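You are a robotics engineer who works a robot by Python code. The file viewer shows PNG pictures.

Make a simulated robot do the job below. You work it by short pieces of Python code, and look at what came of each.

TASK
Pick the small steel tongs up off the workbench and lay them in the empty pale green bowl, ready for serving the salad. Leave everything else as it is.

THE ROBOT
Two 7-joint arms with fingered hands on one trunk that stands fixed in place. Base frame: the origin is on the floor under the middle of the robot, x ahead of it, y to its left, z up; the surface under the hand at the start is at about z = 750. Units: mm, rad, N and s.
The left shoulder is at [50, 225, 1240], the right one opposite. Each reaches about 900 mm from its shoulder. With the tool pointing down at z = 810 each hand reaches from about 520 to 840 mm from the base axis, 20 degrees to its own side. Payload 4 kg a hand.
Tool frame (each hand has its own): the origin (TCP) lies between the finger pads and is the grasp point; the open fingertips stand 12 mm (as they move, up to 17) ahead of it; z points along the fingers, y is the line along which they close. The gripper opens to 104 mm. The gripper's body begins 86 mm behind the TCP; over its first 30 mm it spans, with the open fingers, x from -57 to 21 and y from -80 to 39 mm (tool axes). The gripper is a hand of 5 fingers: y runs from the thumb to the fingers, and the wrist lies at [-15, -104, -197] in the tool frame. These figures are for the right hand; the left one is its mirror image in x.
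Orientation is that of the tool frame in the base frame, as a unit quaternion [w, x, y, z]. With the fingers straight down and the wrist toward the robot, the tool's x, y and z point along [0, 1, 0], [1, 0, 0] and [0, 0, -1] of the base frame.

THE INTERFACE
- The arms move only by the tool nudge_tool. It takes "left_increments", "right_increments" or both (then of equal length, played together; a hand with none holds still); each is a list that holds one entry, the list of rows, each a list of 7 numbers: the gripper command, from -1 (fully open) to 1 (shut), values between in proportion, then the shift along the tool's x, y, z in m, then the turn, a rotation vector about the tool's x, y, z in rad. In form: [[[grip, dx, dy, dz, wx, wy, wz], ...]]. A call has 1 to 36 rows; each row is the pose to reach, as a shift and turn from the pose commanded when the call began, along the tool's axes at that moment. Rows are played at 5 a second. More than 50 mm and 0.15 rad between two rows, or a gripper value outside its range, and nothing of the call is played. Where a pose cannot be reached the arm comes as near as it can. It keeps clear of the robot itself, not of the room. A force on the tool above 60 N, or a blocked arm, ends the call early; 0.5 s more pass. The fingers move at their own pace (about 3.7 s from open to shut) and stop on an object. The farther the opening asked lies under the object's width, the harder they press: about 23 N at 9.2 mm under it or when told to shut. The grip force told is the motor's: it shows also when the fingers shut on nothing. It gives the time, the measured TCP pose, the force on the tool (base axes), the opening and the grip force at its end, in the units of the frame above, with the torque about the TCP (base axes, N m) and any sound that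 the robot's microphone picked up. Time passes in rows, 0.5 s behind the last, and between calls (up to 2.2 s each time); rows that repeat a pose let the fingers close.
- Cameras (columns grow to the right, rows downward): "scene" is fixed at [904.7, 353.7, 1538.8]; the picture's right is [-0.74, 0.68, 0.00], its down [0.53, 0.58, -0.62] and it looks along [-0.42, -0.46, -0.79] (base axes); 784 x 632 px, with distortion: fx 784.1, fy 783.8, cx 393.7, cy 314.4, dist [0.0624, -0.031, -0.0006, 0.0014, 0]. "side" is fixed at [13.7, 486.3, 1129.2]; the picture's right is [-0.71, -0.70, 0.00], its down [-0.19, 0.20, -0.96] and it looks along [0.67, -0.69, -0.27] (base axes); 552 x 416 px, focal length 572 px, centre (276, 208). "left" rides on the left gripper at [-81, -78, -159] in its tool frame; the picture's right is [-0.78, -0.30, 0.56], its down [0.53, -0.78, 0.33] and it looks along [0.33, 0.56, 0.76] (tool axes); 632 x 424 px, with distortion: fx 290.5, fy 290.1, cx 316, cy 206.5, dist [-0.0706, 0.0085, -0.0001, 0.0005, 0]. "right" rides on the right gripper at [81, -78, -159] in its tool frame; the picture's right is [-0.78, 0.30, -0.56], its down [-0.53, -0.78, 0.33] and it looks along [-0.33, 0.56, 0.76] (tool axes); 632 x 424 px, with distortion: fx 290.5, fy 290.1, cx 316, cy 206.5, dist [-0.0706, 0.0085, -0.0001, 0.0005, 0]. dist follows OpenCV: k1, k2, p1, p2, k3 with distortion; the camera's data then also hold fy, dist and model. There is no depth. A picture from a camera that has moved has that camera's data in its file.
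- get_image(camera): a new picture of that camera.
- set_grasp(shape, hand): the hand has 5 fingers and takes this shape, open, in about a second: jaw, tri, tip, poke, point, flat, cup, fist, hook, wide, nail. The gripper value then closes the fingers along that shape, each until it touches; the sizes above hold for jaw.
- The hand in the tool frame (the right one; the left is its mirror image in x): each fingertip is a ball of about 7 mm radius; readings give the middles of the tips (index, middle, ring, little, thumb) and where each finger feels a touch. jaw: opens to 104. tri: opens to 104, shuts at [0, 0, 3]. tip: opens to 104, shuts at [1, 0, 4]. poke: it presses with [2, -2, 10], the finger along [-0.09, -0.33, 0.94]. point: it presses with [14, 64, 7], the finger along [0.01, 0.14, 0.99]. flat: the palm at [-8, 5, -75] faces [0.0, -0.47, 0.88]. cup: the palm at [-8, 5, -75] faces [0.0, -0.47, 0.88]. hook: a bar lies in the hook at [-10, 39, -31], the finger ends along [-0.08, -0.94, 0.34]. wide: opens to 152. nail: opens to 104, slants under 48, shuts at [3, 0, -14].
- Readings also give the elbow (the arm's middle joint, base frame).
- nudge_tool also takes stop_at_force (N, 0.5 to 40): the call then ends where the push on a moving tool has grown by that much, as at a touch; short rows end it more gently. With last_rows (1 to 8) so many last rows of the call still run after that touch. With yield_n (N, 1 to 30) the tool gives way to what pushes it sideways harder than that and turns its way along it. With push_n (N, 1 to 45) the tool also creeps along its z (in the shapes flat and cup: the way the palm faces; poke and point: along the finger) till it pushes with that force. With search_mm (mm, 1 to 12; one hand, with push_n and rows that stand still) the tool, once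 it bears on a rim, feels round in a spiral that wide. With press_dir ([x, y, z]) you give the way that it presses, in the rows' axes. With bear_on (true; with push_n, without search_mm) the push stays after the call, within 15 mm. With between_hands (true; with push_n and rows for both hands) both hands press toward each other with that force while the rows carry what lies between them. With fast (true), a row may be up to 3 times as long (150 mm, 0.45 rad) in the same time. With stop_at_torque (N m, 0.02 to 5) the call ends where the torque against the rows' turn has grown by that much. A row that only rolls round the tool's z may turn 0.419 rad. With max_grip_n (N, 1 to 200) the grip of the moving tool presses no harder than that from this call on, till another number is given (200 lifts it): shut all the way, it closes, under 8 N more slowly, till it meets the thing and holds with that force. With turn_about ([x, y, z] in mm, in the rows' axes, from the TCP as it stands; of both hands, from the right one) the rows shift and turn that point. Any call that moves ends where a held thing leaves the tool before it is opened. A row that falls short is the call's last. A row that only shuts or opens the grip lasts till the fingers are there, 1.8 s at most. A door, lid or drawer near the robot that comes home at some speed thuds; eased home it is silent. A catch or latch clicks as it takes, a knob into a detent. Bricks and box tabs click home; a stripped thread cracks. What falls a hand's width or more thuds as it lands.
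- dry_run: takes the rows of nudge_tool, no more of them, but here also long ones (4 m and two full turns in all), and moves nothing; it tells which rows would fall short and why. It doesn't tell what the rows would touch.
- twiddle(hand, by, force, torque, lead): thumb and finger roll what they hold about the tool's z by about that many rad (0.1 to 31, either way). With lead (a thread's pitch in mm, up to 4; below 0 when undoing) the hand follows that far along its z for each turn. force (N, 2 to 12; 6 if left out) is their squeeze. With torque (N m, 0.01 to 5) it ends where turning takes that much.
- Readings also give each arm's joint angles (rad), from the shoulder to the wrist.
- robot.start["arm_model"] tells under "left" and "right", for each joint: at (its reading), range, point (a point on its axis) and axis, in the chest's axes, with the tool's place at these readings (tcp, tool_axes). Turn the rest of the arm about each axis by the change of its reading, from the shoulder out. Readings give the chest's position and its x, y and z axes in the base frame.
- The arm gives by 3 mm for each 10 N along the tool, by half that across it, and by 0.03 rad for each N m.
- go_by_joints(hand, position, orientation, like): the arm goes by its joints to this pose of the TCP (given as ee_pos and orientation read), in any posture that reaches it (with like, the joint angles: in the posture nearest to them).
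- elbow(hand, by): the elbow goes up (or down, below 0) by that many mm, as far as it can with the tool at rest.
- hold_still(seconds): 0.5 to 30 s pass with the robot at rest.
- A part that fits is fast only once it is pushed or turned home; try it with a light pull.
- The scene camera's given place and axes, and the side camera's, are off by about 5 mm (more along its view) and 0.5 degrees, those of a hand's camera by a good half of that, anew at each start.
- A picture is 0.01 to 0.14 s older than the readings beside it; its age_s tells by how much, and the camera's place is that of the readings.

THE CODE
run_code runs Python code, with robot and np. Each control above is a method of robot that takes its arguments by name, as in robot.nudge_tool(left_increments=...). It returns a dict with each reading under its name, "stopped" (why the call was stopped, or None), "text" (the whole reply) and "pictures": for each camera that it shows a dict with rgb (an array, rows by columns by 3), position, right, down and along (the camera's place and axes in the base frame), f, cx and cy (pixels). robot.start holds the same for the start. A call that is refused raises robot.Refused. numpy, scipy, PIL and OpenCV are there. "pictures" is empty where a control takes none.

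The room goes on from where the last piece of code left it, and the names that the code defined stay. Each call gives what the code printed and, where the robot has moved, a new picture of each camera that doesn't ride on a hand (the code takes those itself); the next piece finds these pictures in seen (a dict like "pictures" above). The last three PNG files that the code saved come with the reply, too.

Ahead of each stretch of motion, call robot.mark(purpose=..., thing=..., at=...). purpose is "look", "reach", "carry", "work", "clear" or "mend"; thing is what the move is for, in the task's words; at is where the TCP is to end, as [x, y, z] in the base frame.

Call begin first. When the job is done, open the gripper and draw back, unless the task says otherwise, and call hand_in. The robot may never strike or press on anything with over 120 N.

Request:
begin()

```text
The code runs in /workdir/runs/start0.
clock: 0.0
left_ee_pos: [436.7, 150.1, 1076.1]
left_orientation: [-0.001, 0.707, 0.708, 0.0]
left_contact_force: [0.4, 0.3, 0.7]
left_moment: [0.01, 0.0, 0.01]
left_grip_width: 103.7
left_grip_force: 0.1
left_shape: jaw
left_fingertips: [[-6.5, 58.1, 3.5], [11.3, 59.5, 4.1], [28.5, 59.9, -0.1], [42.8, 56.5, -18.5], [0.0, -58.9, 2.3]]
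left_joint angles: [1.363, 0.885, -1.218, 2.381, 0.969, -1.696, 1.361]
left_elbow: [283.2, 484.5, 1197.0]
right_ee_pos: [553.0, -267.1, 1045.0]
right_orientation: [0.0, 0.707, 0.707, -0.001]
right_contact_force: [-0.8, -0.4, 0.8]
right_moment: [-0.03, 0.02, 0.06]
right_grip_width: 103.7
right_grip_force: 0.1
right_shape: jaw
right_fingertips: [[6.5, 58.1, 3.0], [-11.7, 58.8, 4.2], [-27.8, 58.5, -0.3], [-43.8, 57.4, -19.3], [0.4, -59.0, 2.0]]
right_joint angles: [0.757, 0.798, -0.49, 1.998, 0.75, -1.644, 0.641]
right_elbow: [236.5, -471.2, 1069.5]
chest position: [-1.2, 0.8, 1241.1]
chest axes: [[1.0, 0.0, 0.0], [0.0, 1.0, 0.0], [0.0, 0.0, 1.0]]
at 0 s; pictures: scene, side
```

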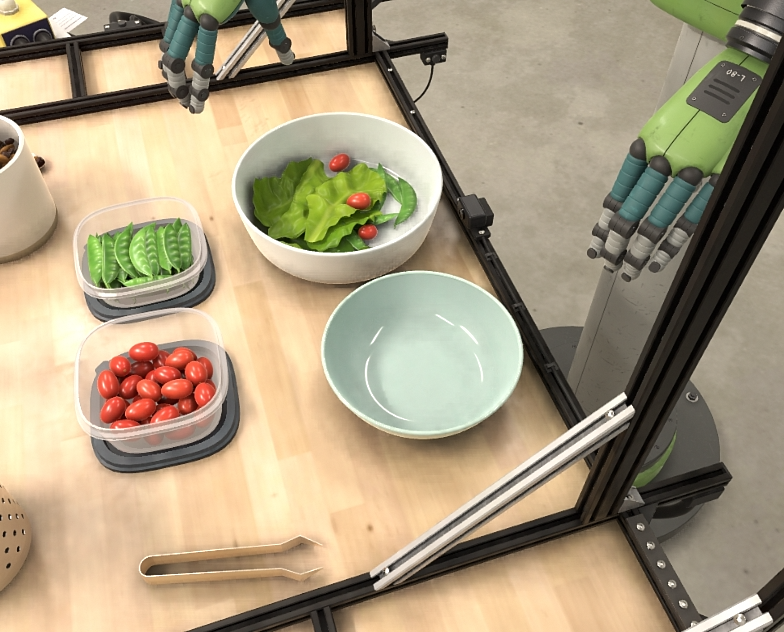

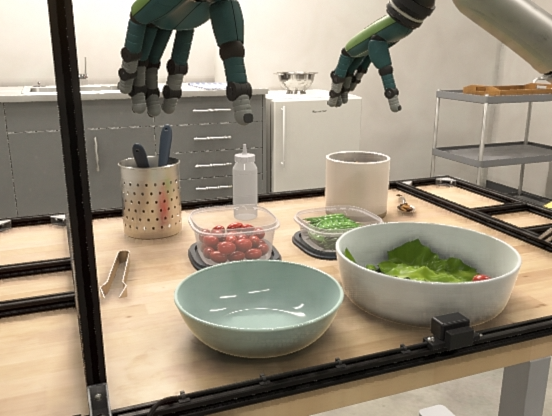

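```python
from PIL import Image
import cv2
print(robot.start.keys())
print(robot.start['arm_model'])
P={}
for c in ['scene','side','left','right']:
    r=robot.get_image(camera=c)
    p=r['pictures'][c]; P[c]=p
    print(c,{k:v for k,v in p.items() if k!='rgb'})
Image.fromarray(P['left']['rgb']).resize((1264,848),Image.LANCZOS).save('left.png')
Image.fromarray(P['scene']['rgb']).crop((100,470,420,632)).resize((1280,648),Image.LANCZOS).save('sc.png')
Image.fromarray(P['side']['rgb']).crop((60,210,200,330)).resize((980,840),Image.LANCZOS).save('sd.png')
```

```text
dict_keys(['stopped', 'text', 'clock', 'left_ee_pos', 'left_orientation', 'left_contact_force', 'left_moment', 'left_grip_width', 'left_grip_force', 'left_shape', 'left_fingertips', 'left_joint angles', 'left_elbow', 'right_ee_pos', 'right_orientation', 'right_contact_force', 'right_moment', 'right_grip_width', 'right_grip_force', 'right_shape', 'right_fingertips', 'right_joint angles', 'right_elbow', 'chest position', 'chest axes', 'pictures', 'arm_model'])
{'left': {'at': [1.36345, 0.88436, -1.21911, 2.3808, 0.96953, -1.69663, 1.36171], 'range': [[-1.15192, 2.96706], [-0.40143, 2.56563], [-2.56563, 2.56563], [0.03491, 2.51327], [-2.86234, 2.86234], [-2.00713, 2.00713], [-3.00197, 3.00197]], 'point': [[50.0, 155.0, 0.0], [50.0, 225.0, 0.0], [115.1, 306.2, -13.7], [282.7, 483.8, -41.9], [312.0, 383.4, -17.3], [332.1, 165.6, 32.9], [365.2, 165.6, -11.0]], 'axis': [[0.0, -1.0, 0.0], [0.2058, 0.0, 0.9786], [-0.6202, -0.7735, 0.1305], [0.0676, -0.2184, -0.9735], [-0.0895, 0.9705, -0.2239], [-0.7812, -0.2079, -0.5887], [-0.6018, -0.0006, 0.7987]], 'slides': [False, False, False, False, False, False, False], 'tcp': [436.6, 150.7, -164.4], 'tool_axes': [[-0.0007, 1.0, 0.0003], [1.0, 0.0007, -0.0001], [-0.0001, 0.0003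, -1.0]]}, 'right': {'at': [0.75835, 0.79709, -0.49026, 1.9984, 0.74997, -1.64393, 0.64106], 'range': [[-1.15192, 2.96706], [-0.40143, 2.56563], [-2.56563, 2.56563], [0.03491, 2.51327], [-2.86234, 2.86234], [-2.00713, 2.00713], [-3.00197, 3.00197]], 'point': [[50.0, -155.0, 0.0], [50.0, -225.0, 0.0], [100.5, -300.1, -53.3], [235.6, -468.8, -170.3], [314.4, -416.1, -119.6], [447.8, -282.4, 1.6], [480.9, -282.4, -42.3]], 'axis': [[0.0, -1.0, 0.0], [-0.726, 0.0, -0.6877], [0.4805, -0.7153, -0.5073], [-0.0921, -0.6165, 0.782], [0.5944, 0.596, 0.5399], [0.4772, -0.8018, 0.3598], [0.6021, 0.0001, -0.7984]], 'slides': [False, False, False, False, False, False, False], 'tcp': [552.3, -267.3, -195.6], 'tool_axes': [[0.0003, 1.0, 0.0003], [1.0, -0.0003, 0.0004], [0.0004, 0.0003, -1.0]]}}
scene {'position': array([ 904.7,  353.7, 1538.8]), 'right': array([-0.7377,  0.6751,  0.    ]), 'down': array([ 0.5303,  0.5794, -0.6189]), 'along': array([-0.4179, -0.4566, -0.7854]), 'f': 784.1, 'cx': 393.7, 'cy': 314.4, 'fy': 783.8, 'dist': array([ 0.0624, -0.031 , -0.0006,  0.0014,  0.    ]), 'model': 'radial', 'age_s': 0.065}
side {'position': array([  13.7,  486.3, 1129.2]), 'right': array([-0.7143, -0.6998,  0.    ]), 'down': array([-0.1921,  0.1961, -0.9616]), 'along': array([ 0.6729, -0.6869, -0.2746]), 'f': 571.5, 'cx': 276.0, 'cy': 208.0, 'age_s': 0.081}
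left {'position': array([ 358.7,   70.9, 1234.7]), 'right': array([-0.296 , -0.7749, -0.5585]), 'down': array([-0.7775,  0.5351, -0.3304]), 'along': array([ 0.5549,  0.3364, -0.7609]), 'f': 290.5, 'cx': 316.0, 'cy': 206.5, 'fy': 290.1, 'dist': array([-0.0706,  0.0085, -0.0001,  0.0005,  0.    ]), 'model': 'radial', 'age_s': 0.028}
right {'position': array([ 474.1, -186.1, 1204.4]), 'right': array([ 0.2956, -0.7766,  0.5564]), 'down': array([-0.7768, -0.5344, -0.3332]), 'along': array([ 0.5562, -0.3337, -0.7611]), 'f': 290.5, 'cx': 316.0, 'cy': 206.5, 'fy': 290.1, 'dist': array([-0.0706,  0.0085, -0.0001,  0.0005,  0.    ]), 'model': 'radial', 'age_s': 0.036}
at 0 s; pictures: left.png, sc.png, sd.png
```

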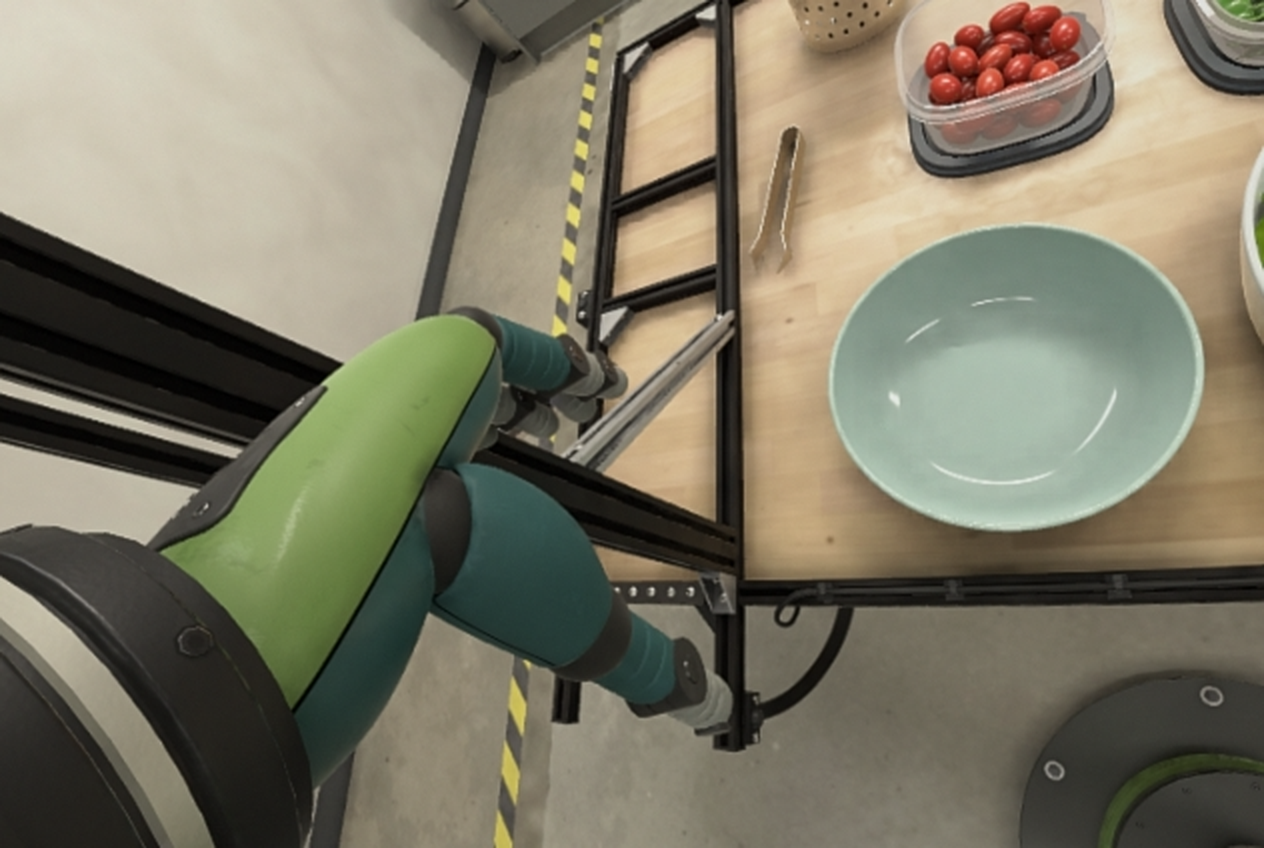

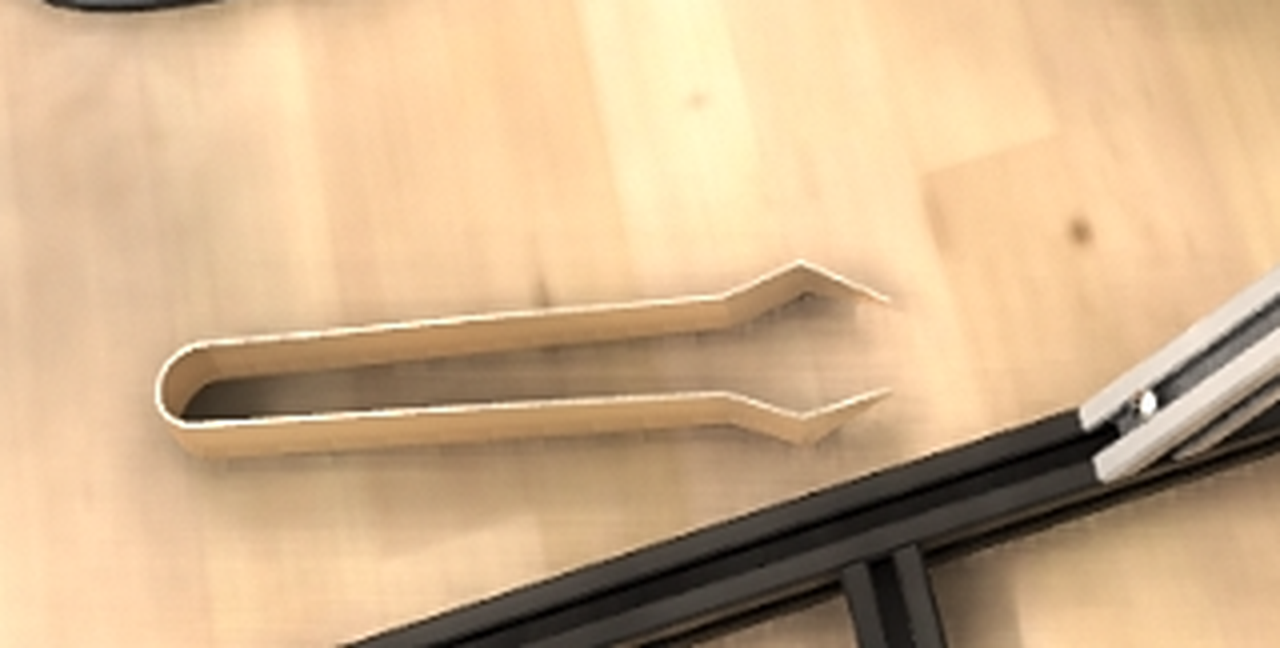

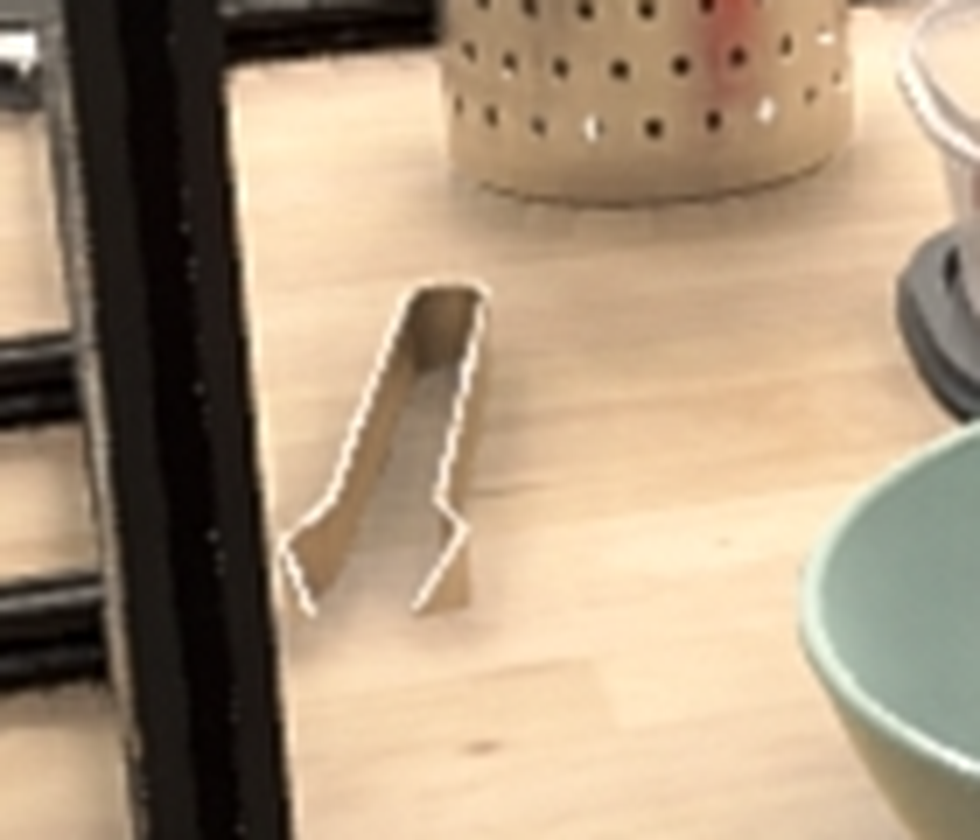

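```python
def ray(p,uv):
    K=np.array([[p['f'],0,p['cx']],[0,p.get('fy',p['f']),p['cy']],[0,0,1]])
    d=np.array(p.get('dist',np.zeros(5)),float)
    n=cv2.undistortPoints(np.array([[uv]],float),K,d)[0,0]
    v=n[0]*p['right']+n[1]*p['down']+p['along']
    return np.array(p['position'],float),v/np.linalg.norm(v)
def atz(p,uv,z):
    o,v=ray(p,uv); return o+v*(z-o[2])/v[2]
def tri(*obs):
    A=np.zeros((3,3));b=np.zeros(3);R=[]
    for p,uv in obs:
        o,v=ray(p,uv);M=np.eye(3)-np.outer(v,v);A+=M;b+=M@o;R.append((o,M))
    x=np.linalg.solve(A,b)
    return x.round(1),[round(float(np.linalg.norm(M@(x-o))),1) for o,M in R]
def proj(p,X):
    X=np.atleast_2d(np.array(X,float))-p['position']
    c=np.stack([X@p['right'],X@p['down'],X@p['along']],1)
    K=np.array([[p['f'],0,p['cx']],[0,p.get('fy',p['f']),p['cy']],[0,0,1]])
    return cv2.projectPoints(c,np.zeros(3),np.zeros(3),K,np.array(p.get('dist',np.zeros(5)),float))[0][:,0]
S,D,L=P['scene'],P['side'],P['left']
sc=lambda x,y:(100+x/4-.5+.0,470+y/4-.5)
sd=lambda x,y:(60+x/7-.5,210+y/7-.5)
lf=lambda x,y:(x/2-.5,y/2-.5)
print('bend',tri((S,sc(158,390)),(D,sd(450,285)),(L,lf(794,127))))
print('inner kink',tri((S,sc(802,262)),(D,sd(466,527)),(L,lf(790,258))))
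print('outer kink',tri((S,sc(802,416)),(D,sd(283,550)),(L,lf(751,250))))
print('inner tip',tri((S,sc(890,301)),(D,sd(413,610))))
print('outer tip',tri((S,sc(890,390)),(D,sd(314,615))))
print('inner k0',tri((S,sc(722,296)),(D,sd(440,497))))
print('outer k0',tri((S,sc(726,393)),(D,sd(328,510))))
print('knot',tri((S,sc(1079,232)),(D,sd(482,746)),(L,lf(789,321))))
Image.fromarray(L['rgb']).crop((340,30,460,180)).resize((840,1050),Image.LANCZOS).save('l2.png')
Image.fromarray(S['rgb']).resize((1568,1264),Image.LANCZOS).save('sc.png')
Image.fromarray(D['rgb']).resize((1380,1040),Image.LANCZOS).save('sd.png')
```

```text
bend (array([896.7, -24.4, 769.3]), [4.3, 4.5, 2.0])
inner kink (array([756.8,  57.2, 765.9]), [5.5, 4.6, 6.5])
outer kink (array([785.2,  86.7, 766.8]), [4.0, 4.7, 1.9])
inner tip (array([748.5,  76.6, 759.4]), [4.0, 4.0])
outer tip (array([762.5,  93.4, 758.8]), [3.2, 3.2])
inner k0 (array([780.6,  49.9, 768.3]), [3.9, 3.9])
outer k0 (array([794.7,  70.1, 767.1]), [4.1, 4.1])
knot (array([697.7,  92.6, 750.1]), [4.2, 3.1, 1.3])
at 0 s; pictures: l2.png, sc.png, sd.png
```

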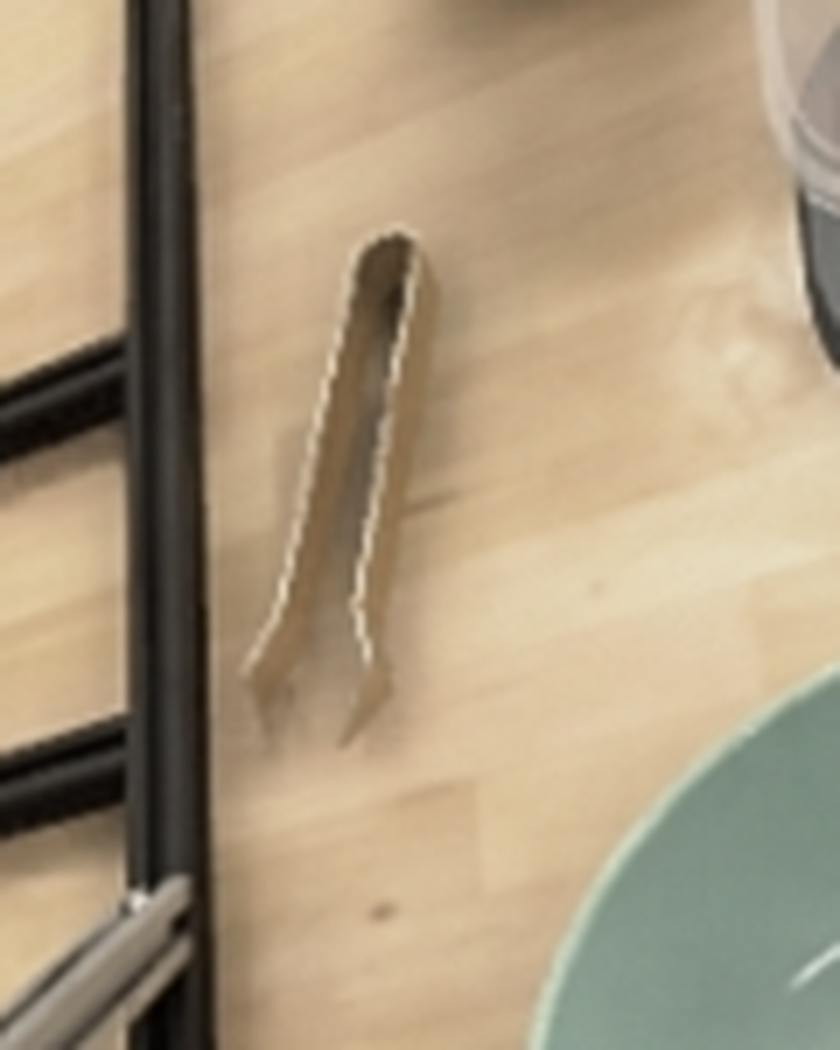

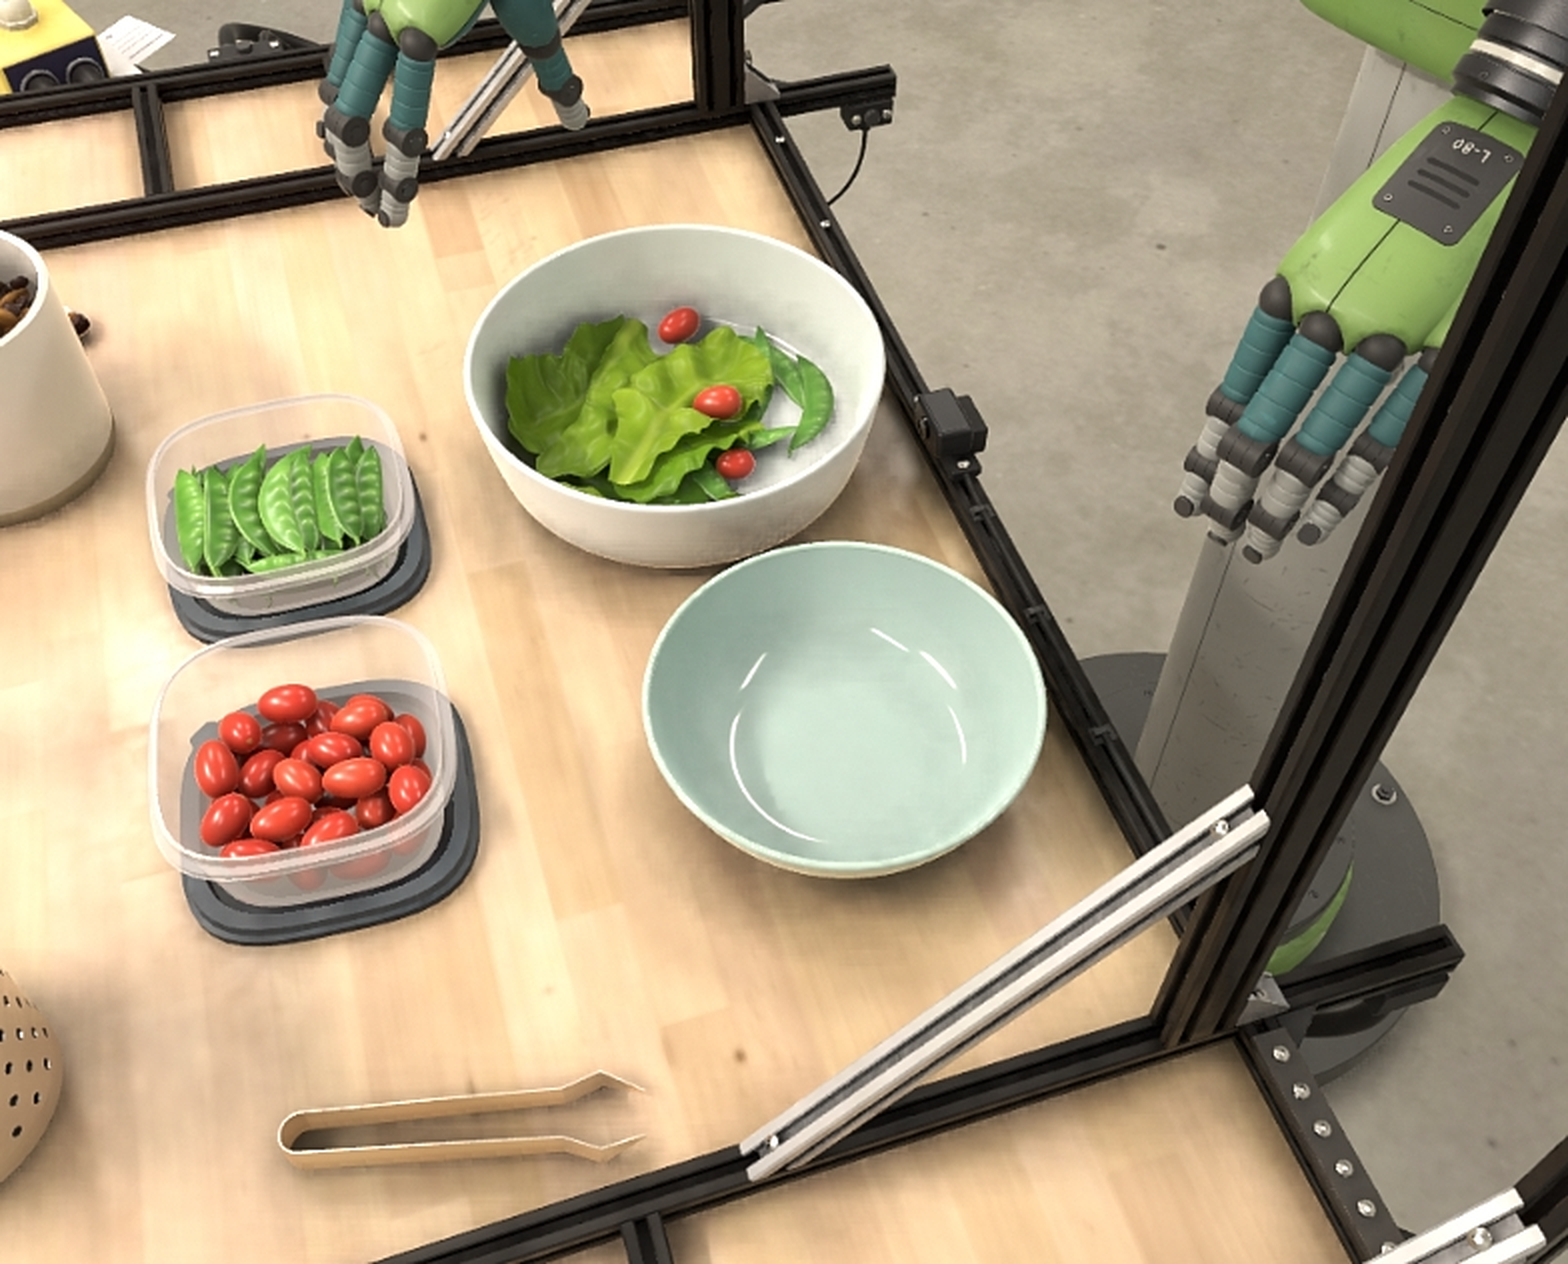

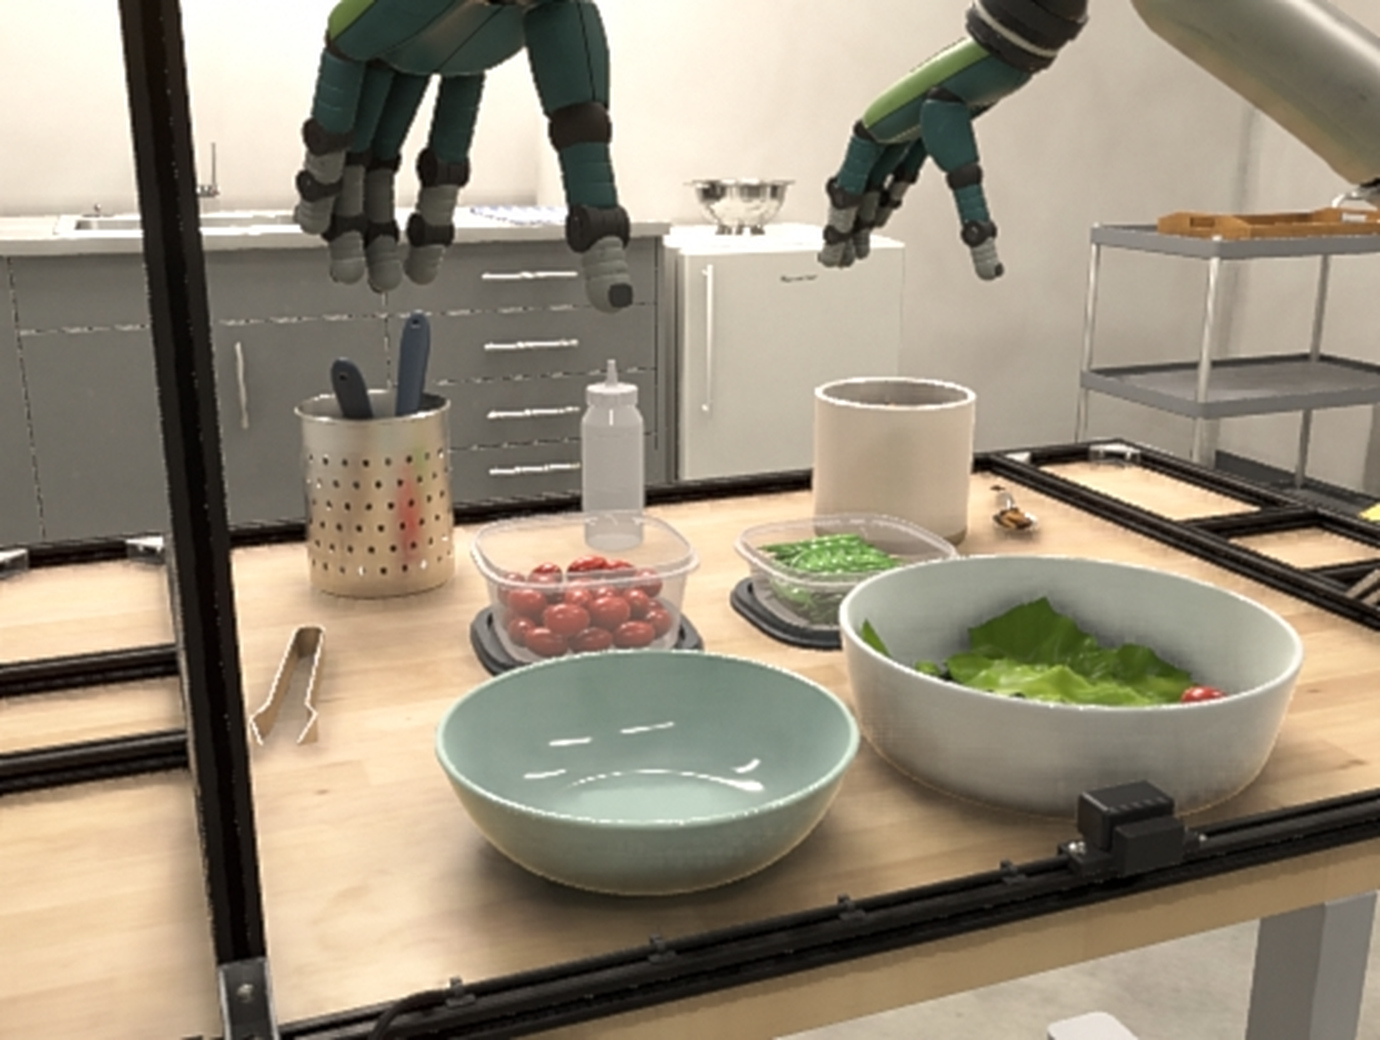

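```python
s2=lambda x,y:(x/2-.5,y/2-.5)
d2=lambda x,y:(x/2.5-.5,y/2.5-.5)
Rr=P['right']
print('post base',[atz(S,s2(*q),770).round() for q in [(1150,1015),(1165,1043),(1236,1030)]])
print('post side', [atz(D,d2(*q),770).round() for q in [(222,1000),(270,1000)]])
print('brace low',tri((S,s2(770,1141)),(L,lf(719,318))))
print('brace high',tri((S,s2(1222,826)),(L,lf(575,452))))
print('rail',[atz(S,s2(*q),770).round() for q in [(372,1262),(740,1146),(1150,1015)]])
print('rail L',[atz(L,lf(*q),750).round() for q in [(734,20),(738,200),(741,330),(744,570)]])
# bowl rim
from scipy.optimize import least_squares
rimS=[s2(*q) for q in [(643,705),(1046,710),(845,542),(850,874),(700,588),(985,590),(700,815),(1000,810)]]
rimL=[lf(*q) for q in [(830,385),(1203,365),(1020,224),(1005,530),(900,268),(1150,270),(1150,472),(880,478)]]
rimD=[d2(*q) for q in [(436,742),(859,738),(650,650),(650,826)]]
def res(x):
    r=[]
    for p,pts in [(S,rimS),(L,rimL),(D,rimD)]:
        for q in pts: r.append(np.linalg.norm(atz(p,q,x[2])[:2]-x[:2])-x[3])
    return r
f=least_squares(res,[550,0,820,120]);print('bowl',f.x.round(1),np.round(f.fun,1))
# top view
def top(p,z,x0=300,x1=1150,y0=-450,y1=450,s=1.0):
    xs=np.arange(x1,x0,-1/s);ys=np.arange(y1,y0,-1/s)
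    X,Y=np.meshgrid(xs,ys,indexing='ij')
    uv=proj(p,np.stack([X.ravel(),Y.ravel(),np.full(X.size,z)],1)).reshape(X.shape+(2,)).astype(np.float32)
    im=cv2.remap(p['rgb'],uv[...,0],uv[...,1],cv2.INTER_CUBIC)
    step=100 if s<2 else 20
    for x in range(int(np.ceil(x0/step))*step,x1,step):
        r=int((x1-x)*s);cv2.line(im,(0,r),(12,r),(0,0,255),1);cv2.putText(im,str(x),(14,r+4),0,.4,(0,0,255))
        for y in range(int(np.ceil(y0/step))*step,y1,step): cv2.circle(im,(int((y1-y)*s),r),1,(0,0,255),-1)
    for y in range(int(np.ceil(y0/step))*step,y1,step):
        c=int((y1-y)*s);cv2.putText(im,str(y),(c-10,12),0,.4,(0,0,255))
    return im
Image.fromarray(top(S,760)).save('t1.png')
Image.fromarray(top(L,760)).save('t2.png')
Image.fromarray(Rr['rgb']).resize((1264,848),Image.LANCZOS).save('r.png')
```

```text
post base [array([529., 222., 770.]), array([536., 237., 770.]), array([503., 257., 770.])]
post side [array([521., 251., 770.]), array([507., 237., 770.])]
brace low (array([723.1, 144.5, 786.7]), [1.9, 1.9])
brace high (array([545.3, 226.2, 981.3]), [1.4, 1.4])
rail [array([895.,  54., 770.]), array([732., 130., 770.]), array([529., 222., 770.])]
rail L [array([1167.,  -67.,  750.]), array([877.,  68., 750.]), array([722., 139., 750.]), array([504., 239., 750.])]
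bowl [526.7 -10.  811.3 113.1] [ 3.  -0.2  5.8  0.4  6.1  3.8 -1.  -3.3  2.  -2.3 -0.7  0.5 -3.  -4.8
 -3.8 -2.9  4.2 -3.7 -2.1  2. ]
at 0 s; pictures: t1.png, t2.png, r.png
```

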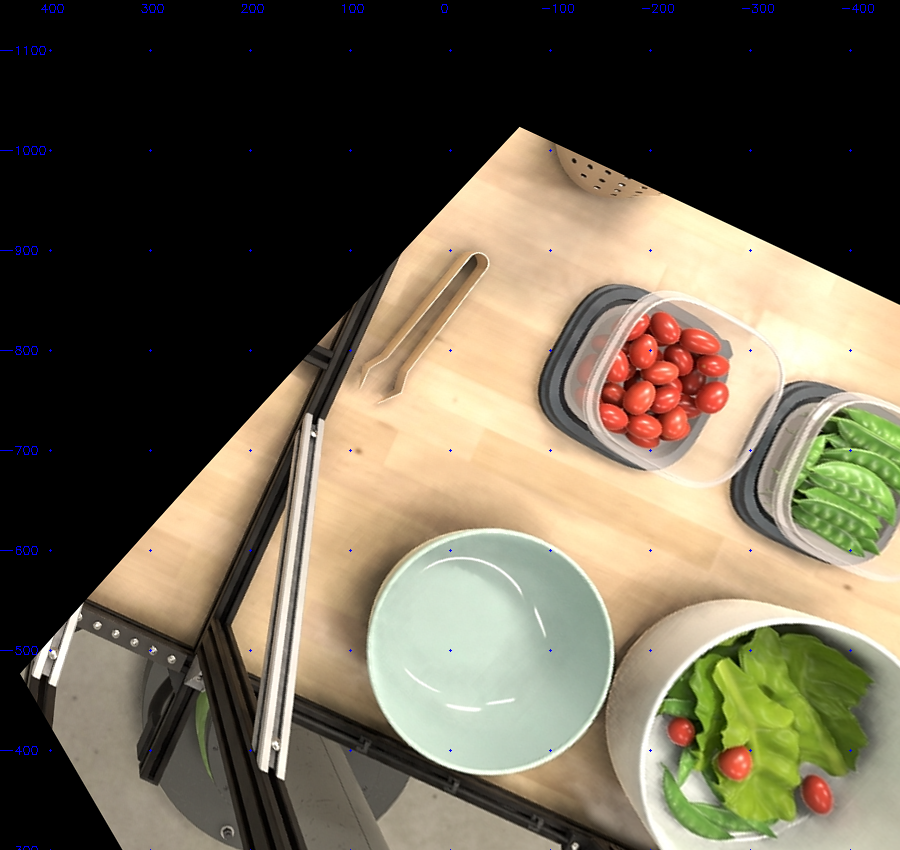

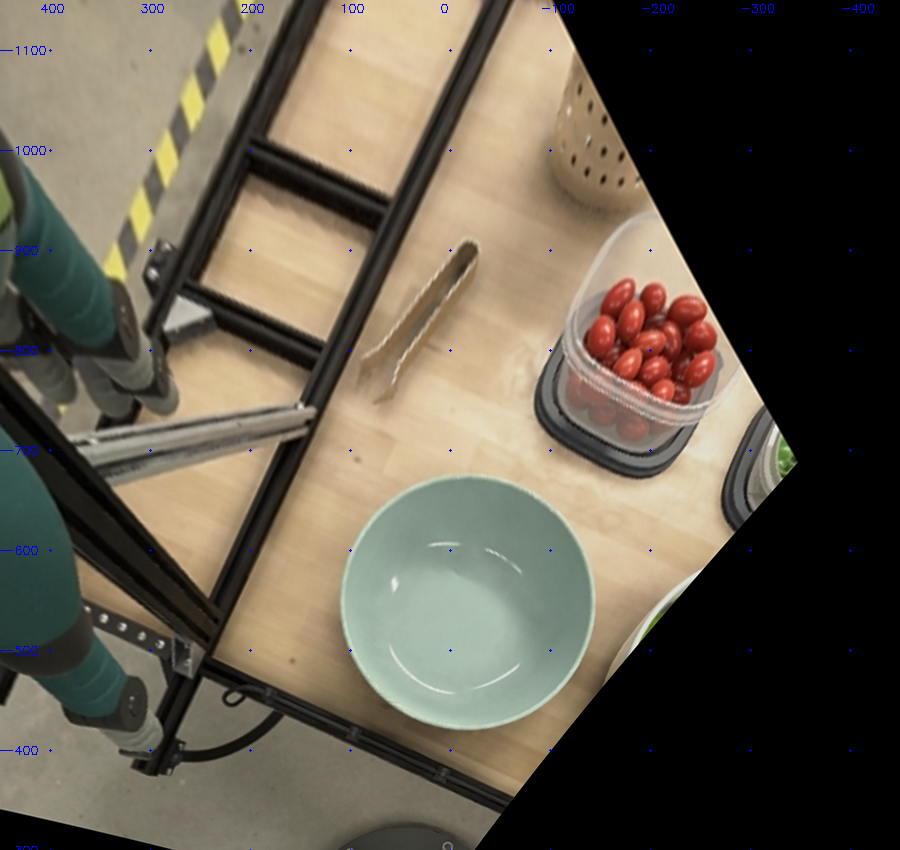

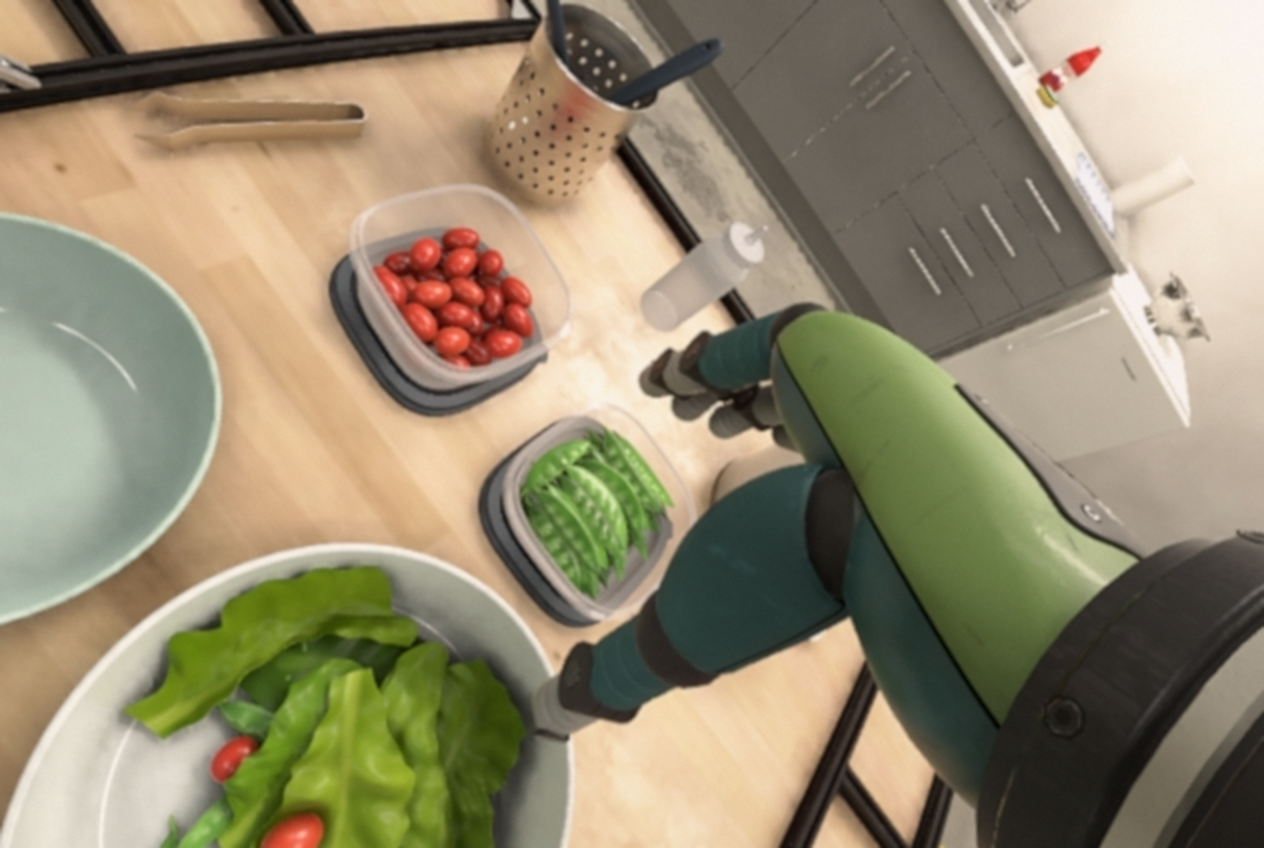

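```python
from scipy.spatial.transform import Rotation as Rot, Slerp
def q2R(q): return Rot.from_quat([q[1],q[2],q[3],q[0]]).as_matrix()
def R2q(R): q=Rot.from_matrix(R).as_quat(); return [q[3],q[0],q[1],q[2]]
R0=np.array([[0,1,0],[1,0,0],[0,0,-1.]]).T
def yaw(a): return Rot.from_euler('z',a,degrees=True).as_matrix()@R0
st=robot.start
cur={h:(np.array(st[h+'_ee_pos']),q2R(st[h+'_orientation'])) for h in ['left','right']}
def row(h,p,R,g):
    p0,Rc=cur[h]
    return [float(g)]+list(Rc.T@(np.array(p)-p0)/1000)+list(Rot.from_matrix(Rc.T@R).as_rotvec())
for h,a in [('right',52),('left',52),('left',0)]:
    r=robot.dry_run(**{h+'_increments':[[row(h,[700,30,900],yaw(a),-1),row(h,[820,35,830],yaw(a),-1),row(h,[820,35,765],yaw(a),-1)]]})
    print(h,a,r['text'])
```

```text
right 52 right hand would fall short: row 2, 3 (row 2: the arm is stretched; short by 89.0 mm and 0.0 rad; no clear posture reaches the last pose from here)
right fingertips at the last pose, as now bent (base frame): [[851.0, 85.0, 763.0], [865.0, 75.0, 762.0], [878.0, 64.0, 766.0], [889.0, 54.0, 785.0], [784.0, -11.0, 763.0]]
left 52 left hand would fall short: row 2, 3 (row 2: the arm is stretched; short by 101.0 mm and 0.0 rad; no clear posture reaches the last pose from here)
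left fingertips at the last pose, as now bent (base frame): [[861.0, 77.0, 762.0], [848.0, 88.0, 761.0], [835.0, 99.0, 765.0], [821.0, 106.0, 784.0], [784.0, -11.0, 763.0]]
left 0 left hand would fall short: row 2, 3 (row 2: the arm is stretched; short by 42.0 mm and 0.0 rad; no clear posture reaches the last pose from here)
left fingertips at the last pose, as now bent (base frame): [[878.0, 29.0, 762.0], [879.0, 46.0, 761.0], [880.0, 63.0, 765.0], [877.0, 78.0, 784.0], [761.0, 35.0, 763.0]]
at 0 s; pictures: scene, side
```

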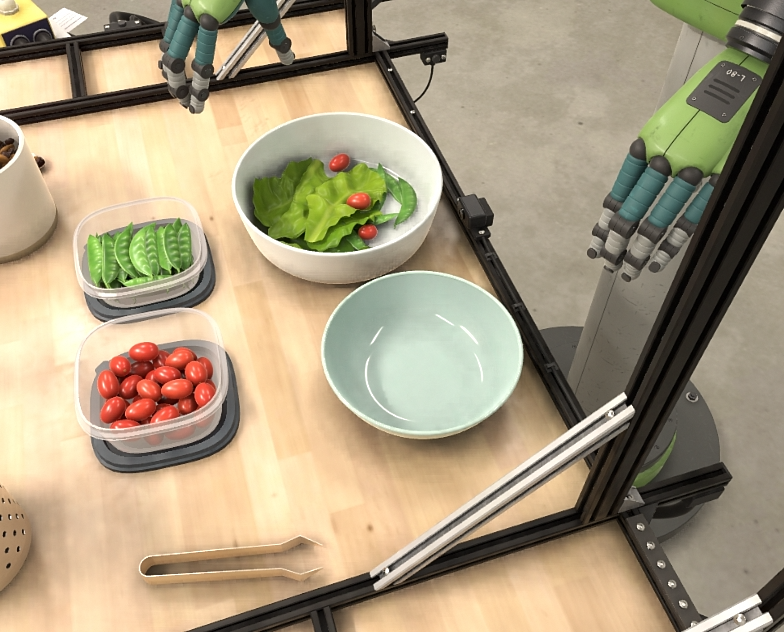

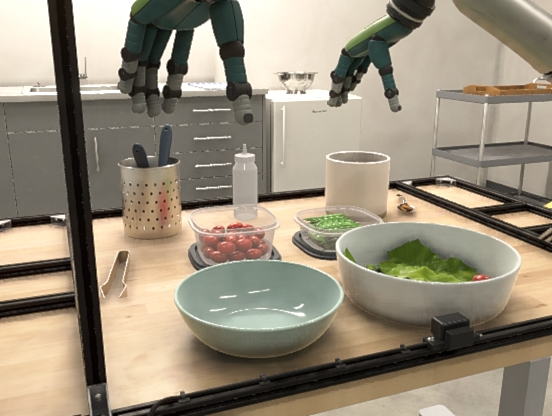

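```python
def crop(p,box,s,name,pts=None):
    im=np.array(Image.fromarray(p['rgb']).crop(box).resize(((box[2]-box[0])*s,(box[3]-box[1])*s),Image.BICUBIC))
    if pts is not None:
        for u,v in proj(p,pts):
            cv2.drawMarker(im,(int(round((u+.5-box[0])*s)),int(round((v+.5-box[1])*s))),(255,0,0),cv2.MARKER_CROSS,10,1)
    if name: Image.fromarray(im).save(name)
    return im
def tips(r,h): return np.array(r[h+'_ee_pos'])+np.array(r[h+'_fingertips'])@q2R(r[h+'_orientation']).T
T=np.vstack([tips(st,'left'),tips(st,'right')])
crop(Rr,(0,10,200,110),7,'a.png')
a=crop(S,(140,20,310,130),6,None,T);b=crop(S,(560,190,730,300),6,None,T)
Image.fromarray(np.vstack([a,b])).save('b.png')
a=crop(D,(105,50,275,135),7,None,T);b=crop(D,(290,50,460,135),7,None,T)
Image.fromarray(np.vstack([a,b])).save('c.png')
```

```text
at 0 s; pictures: a.png, b.png, c.png
```

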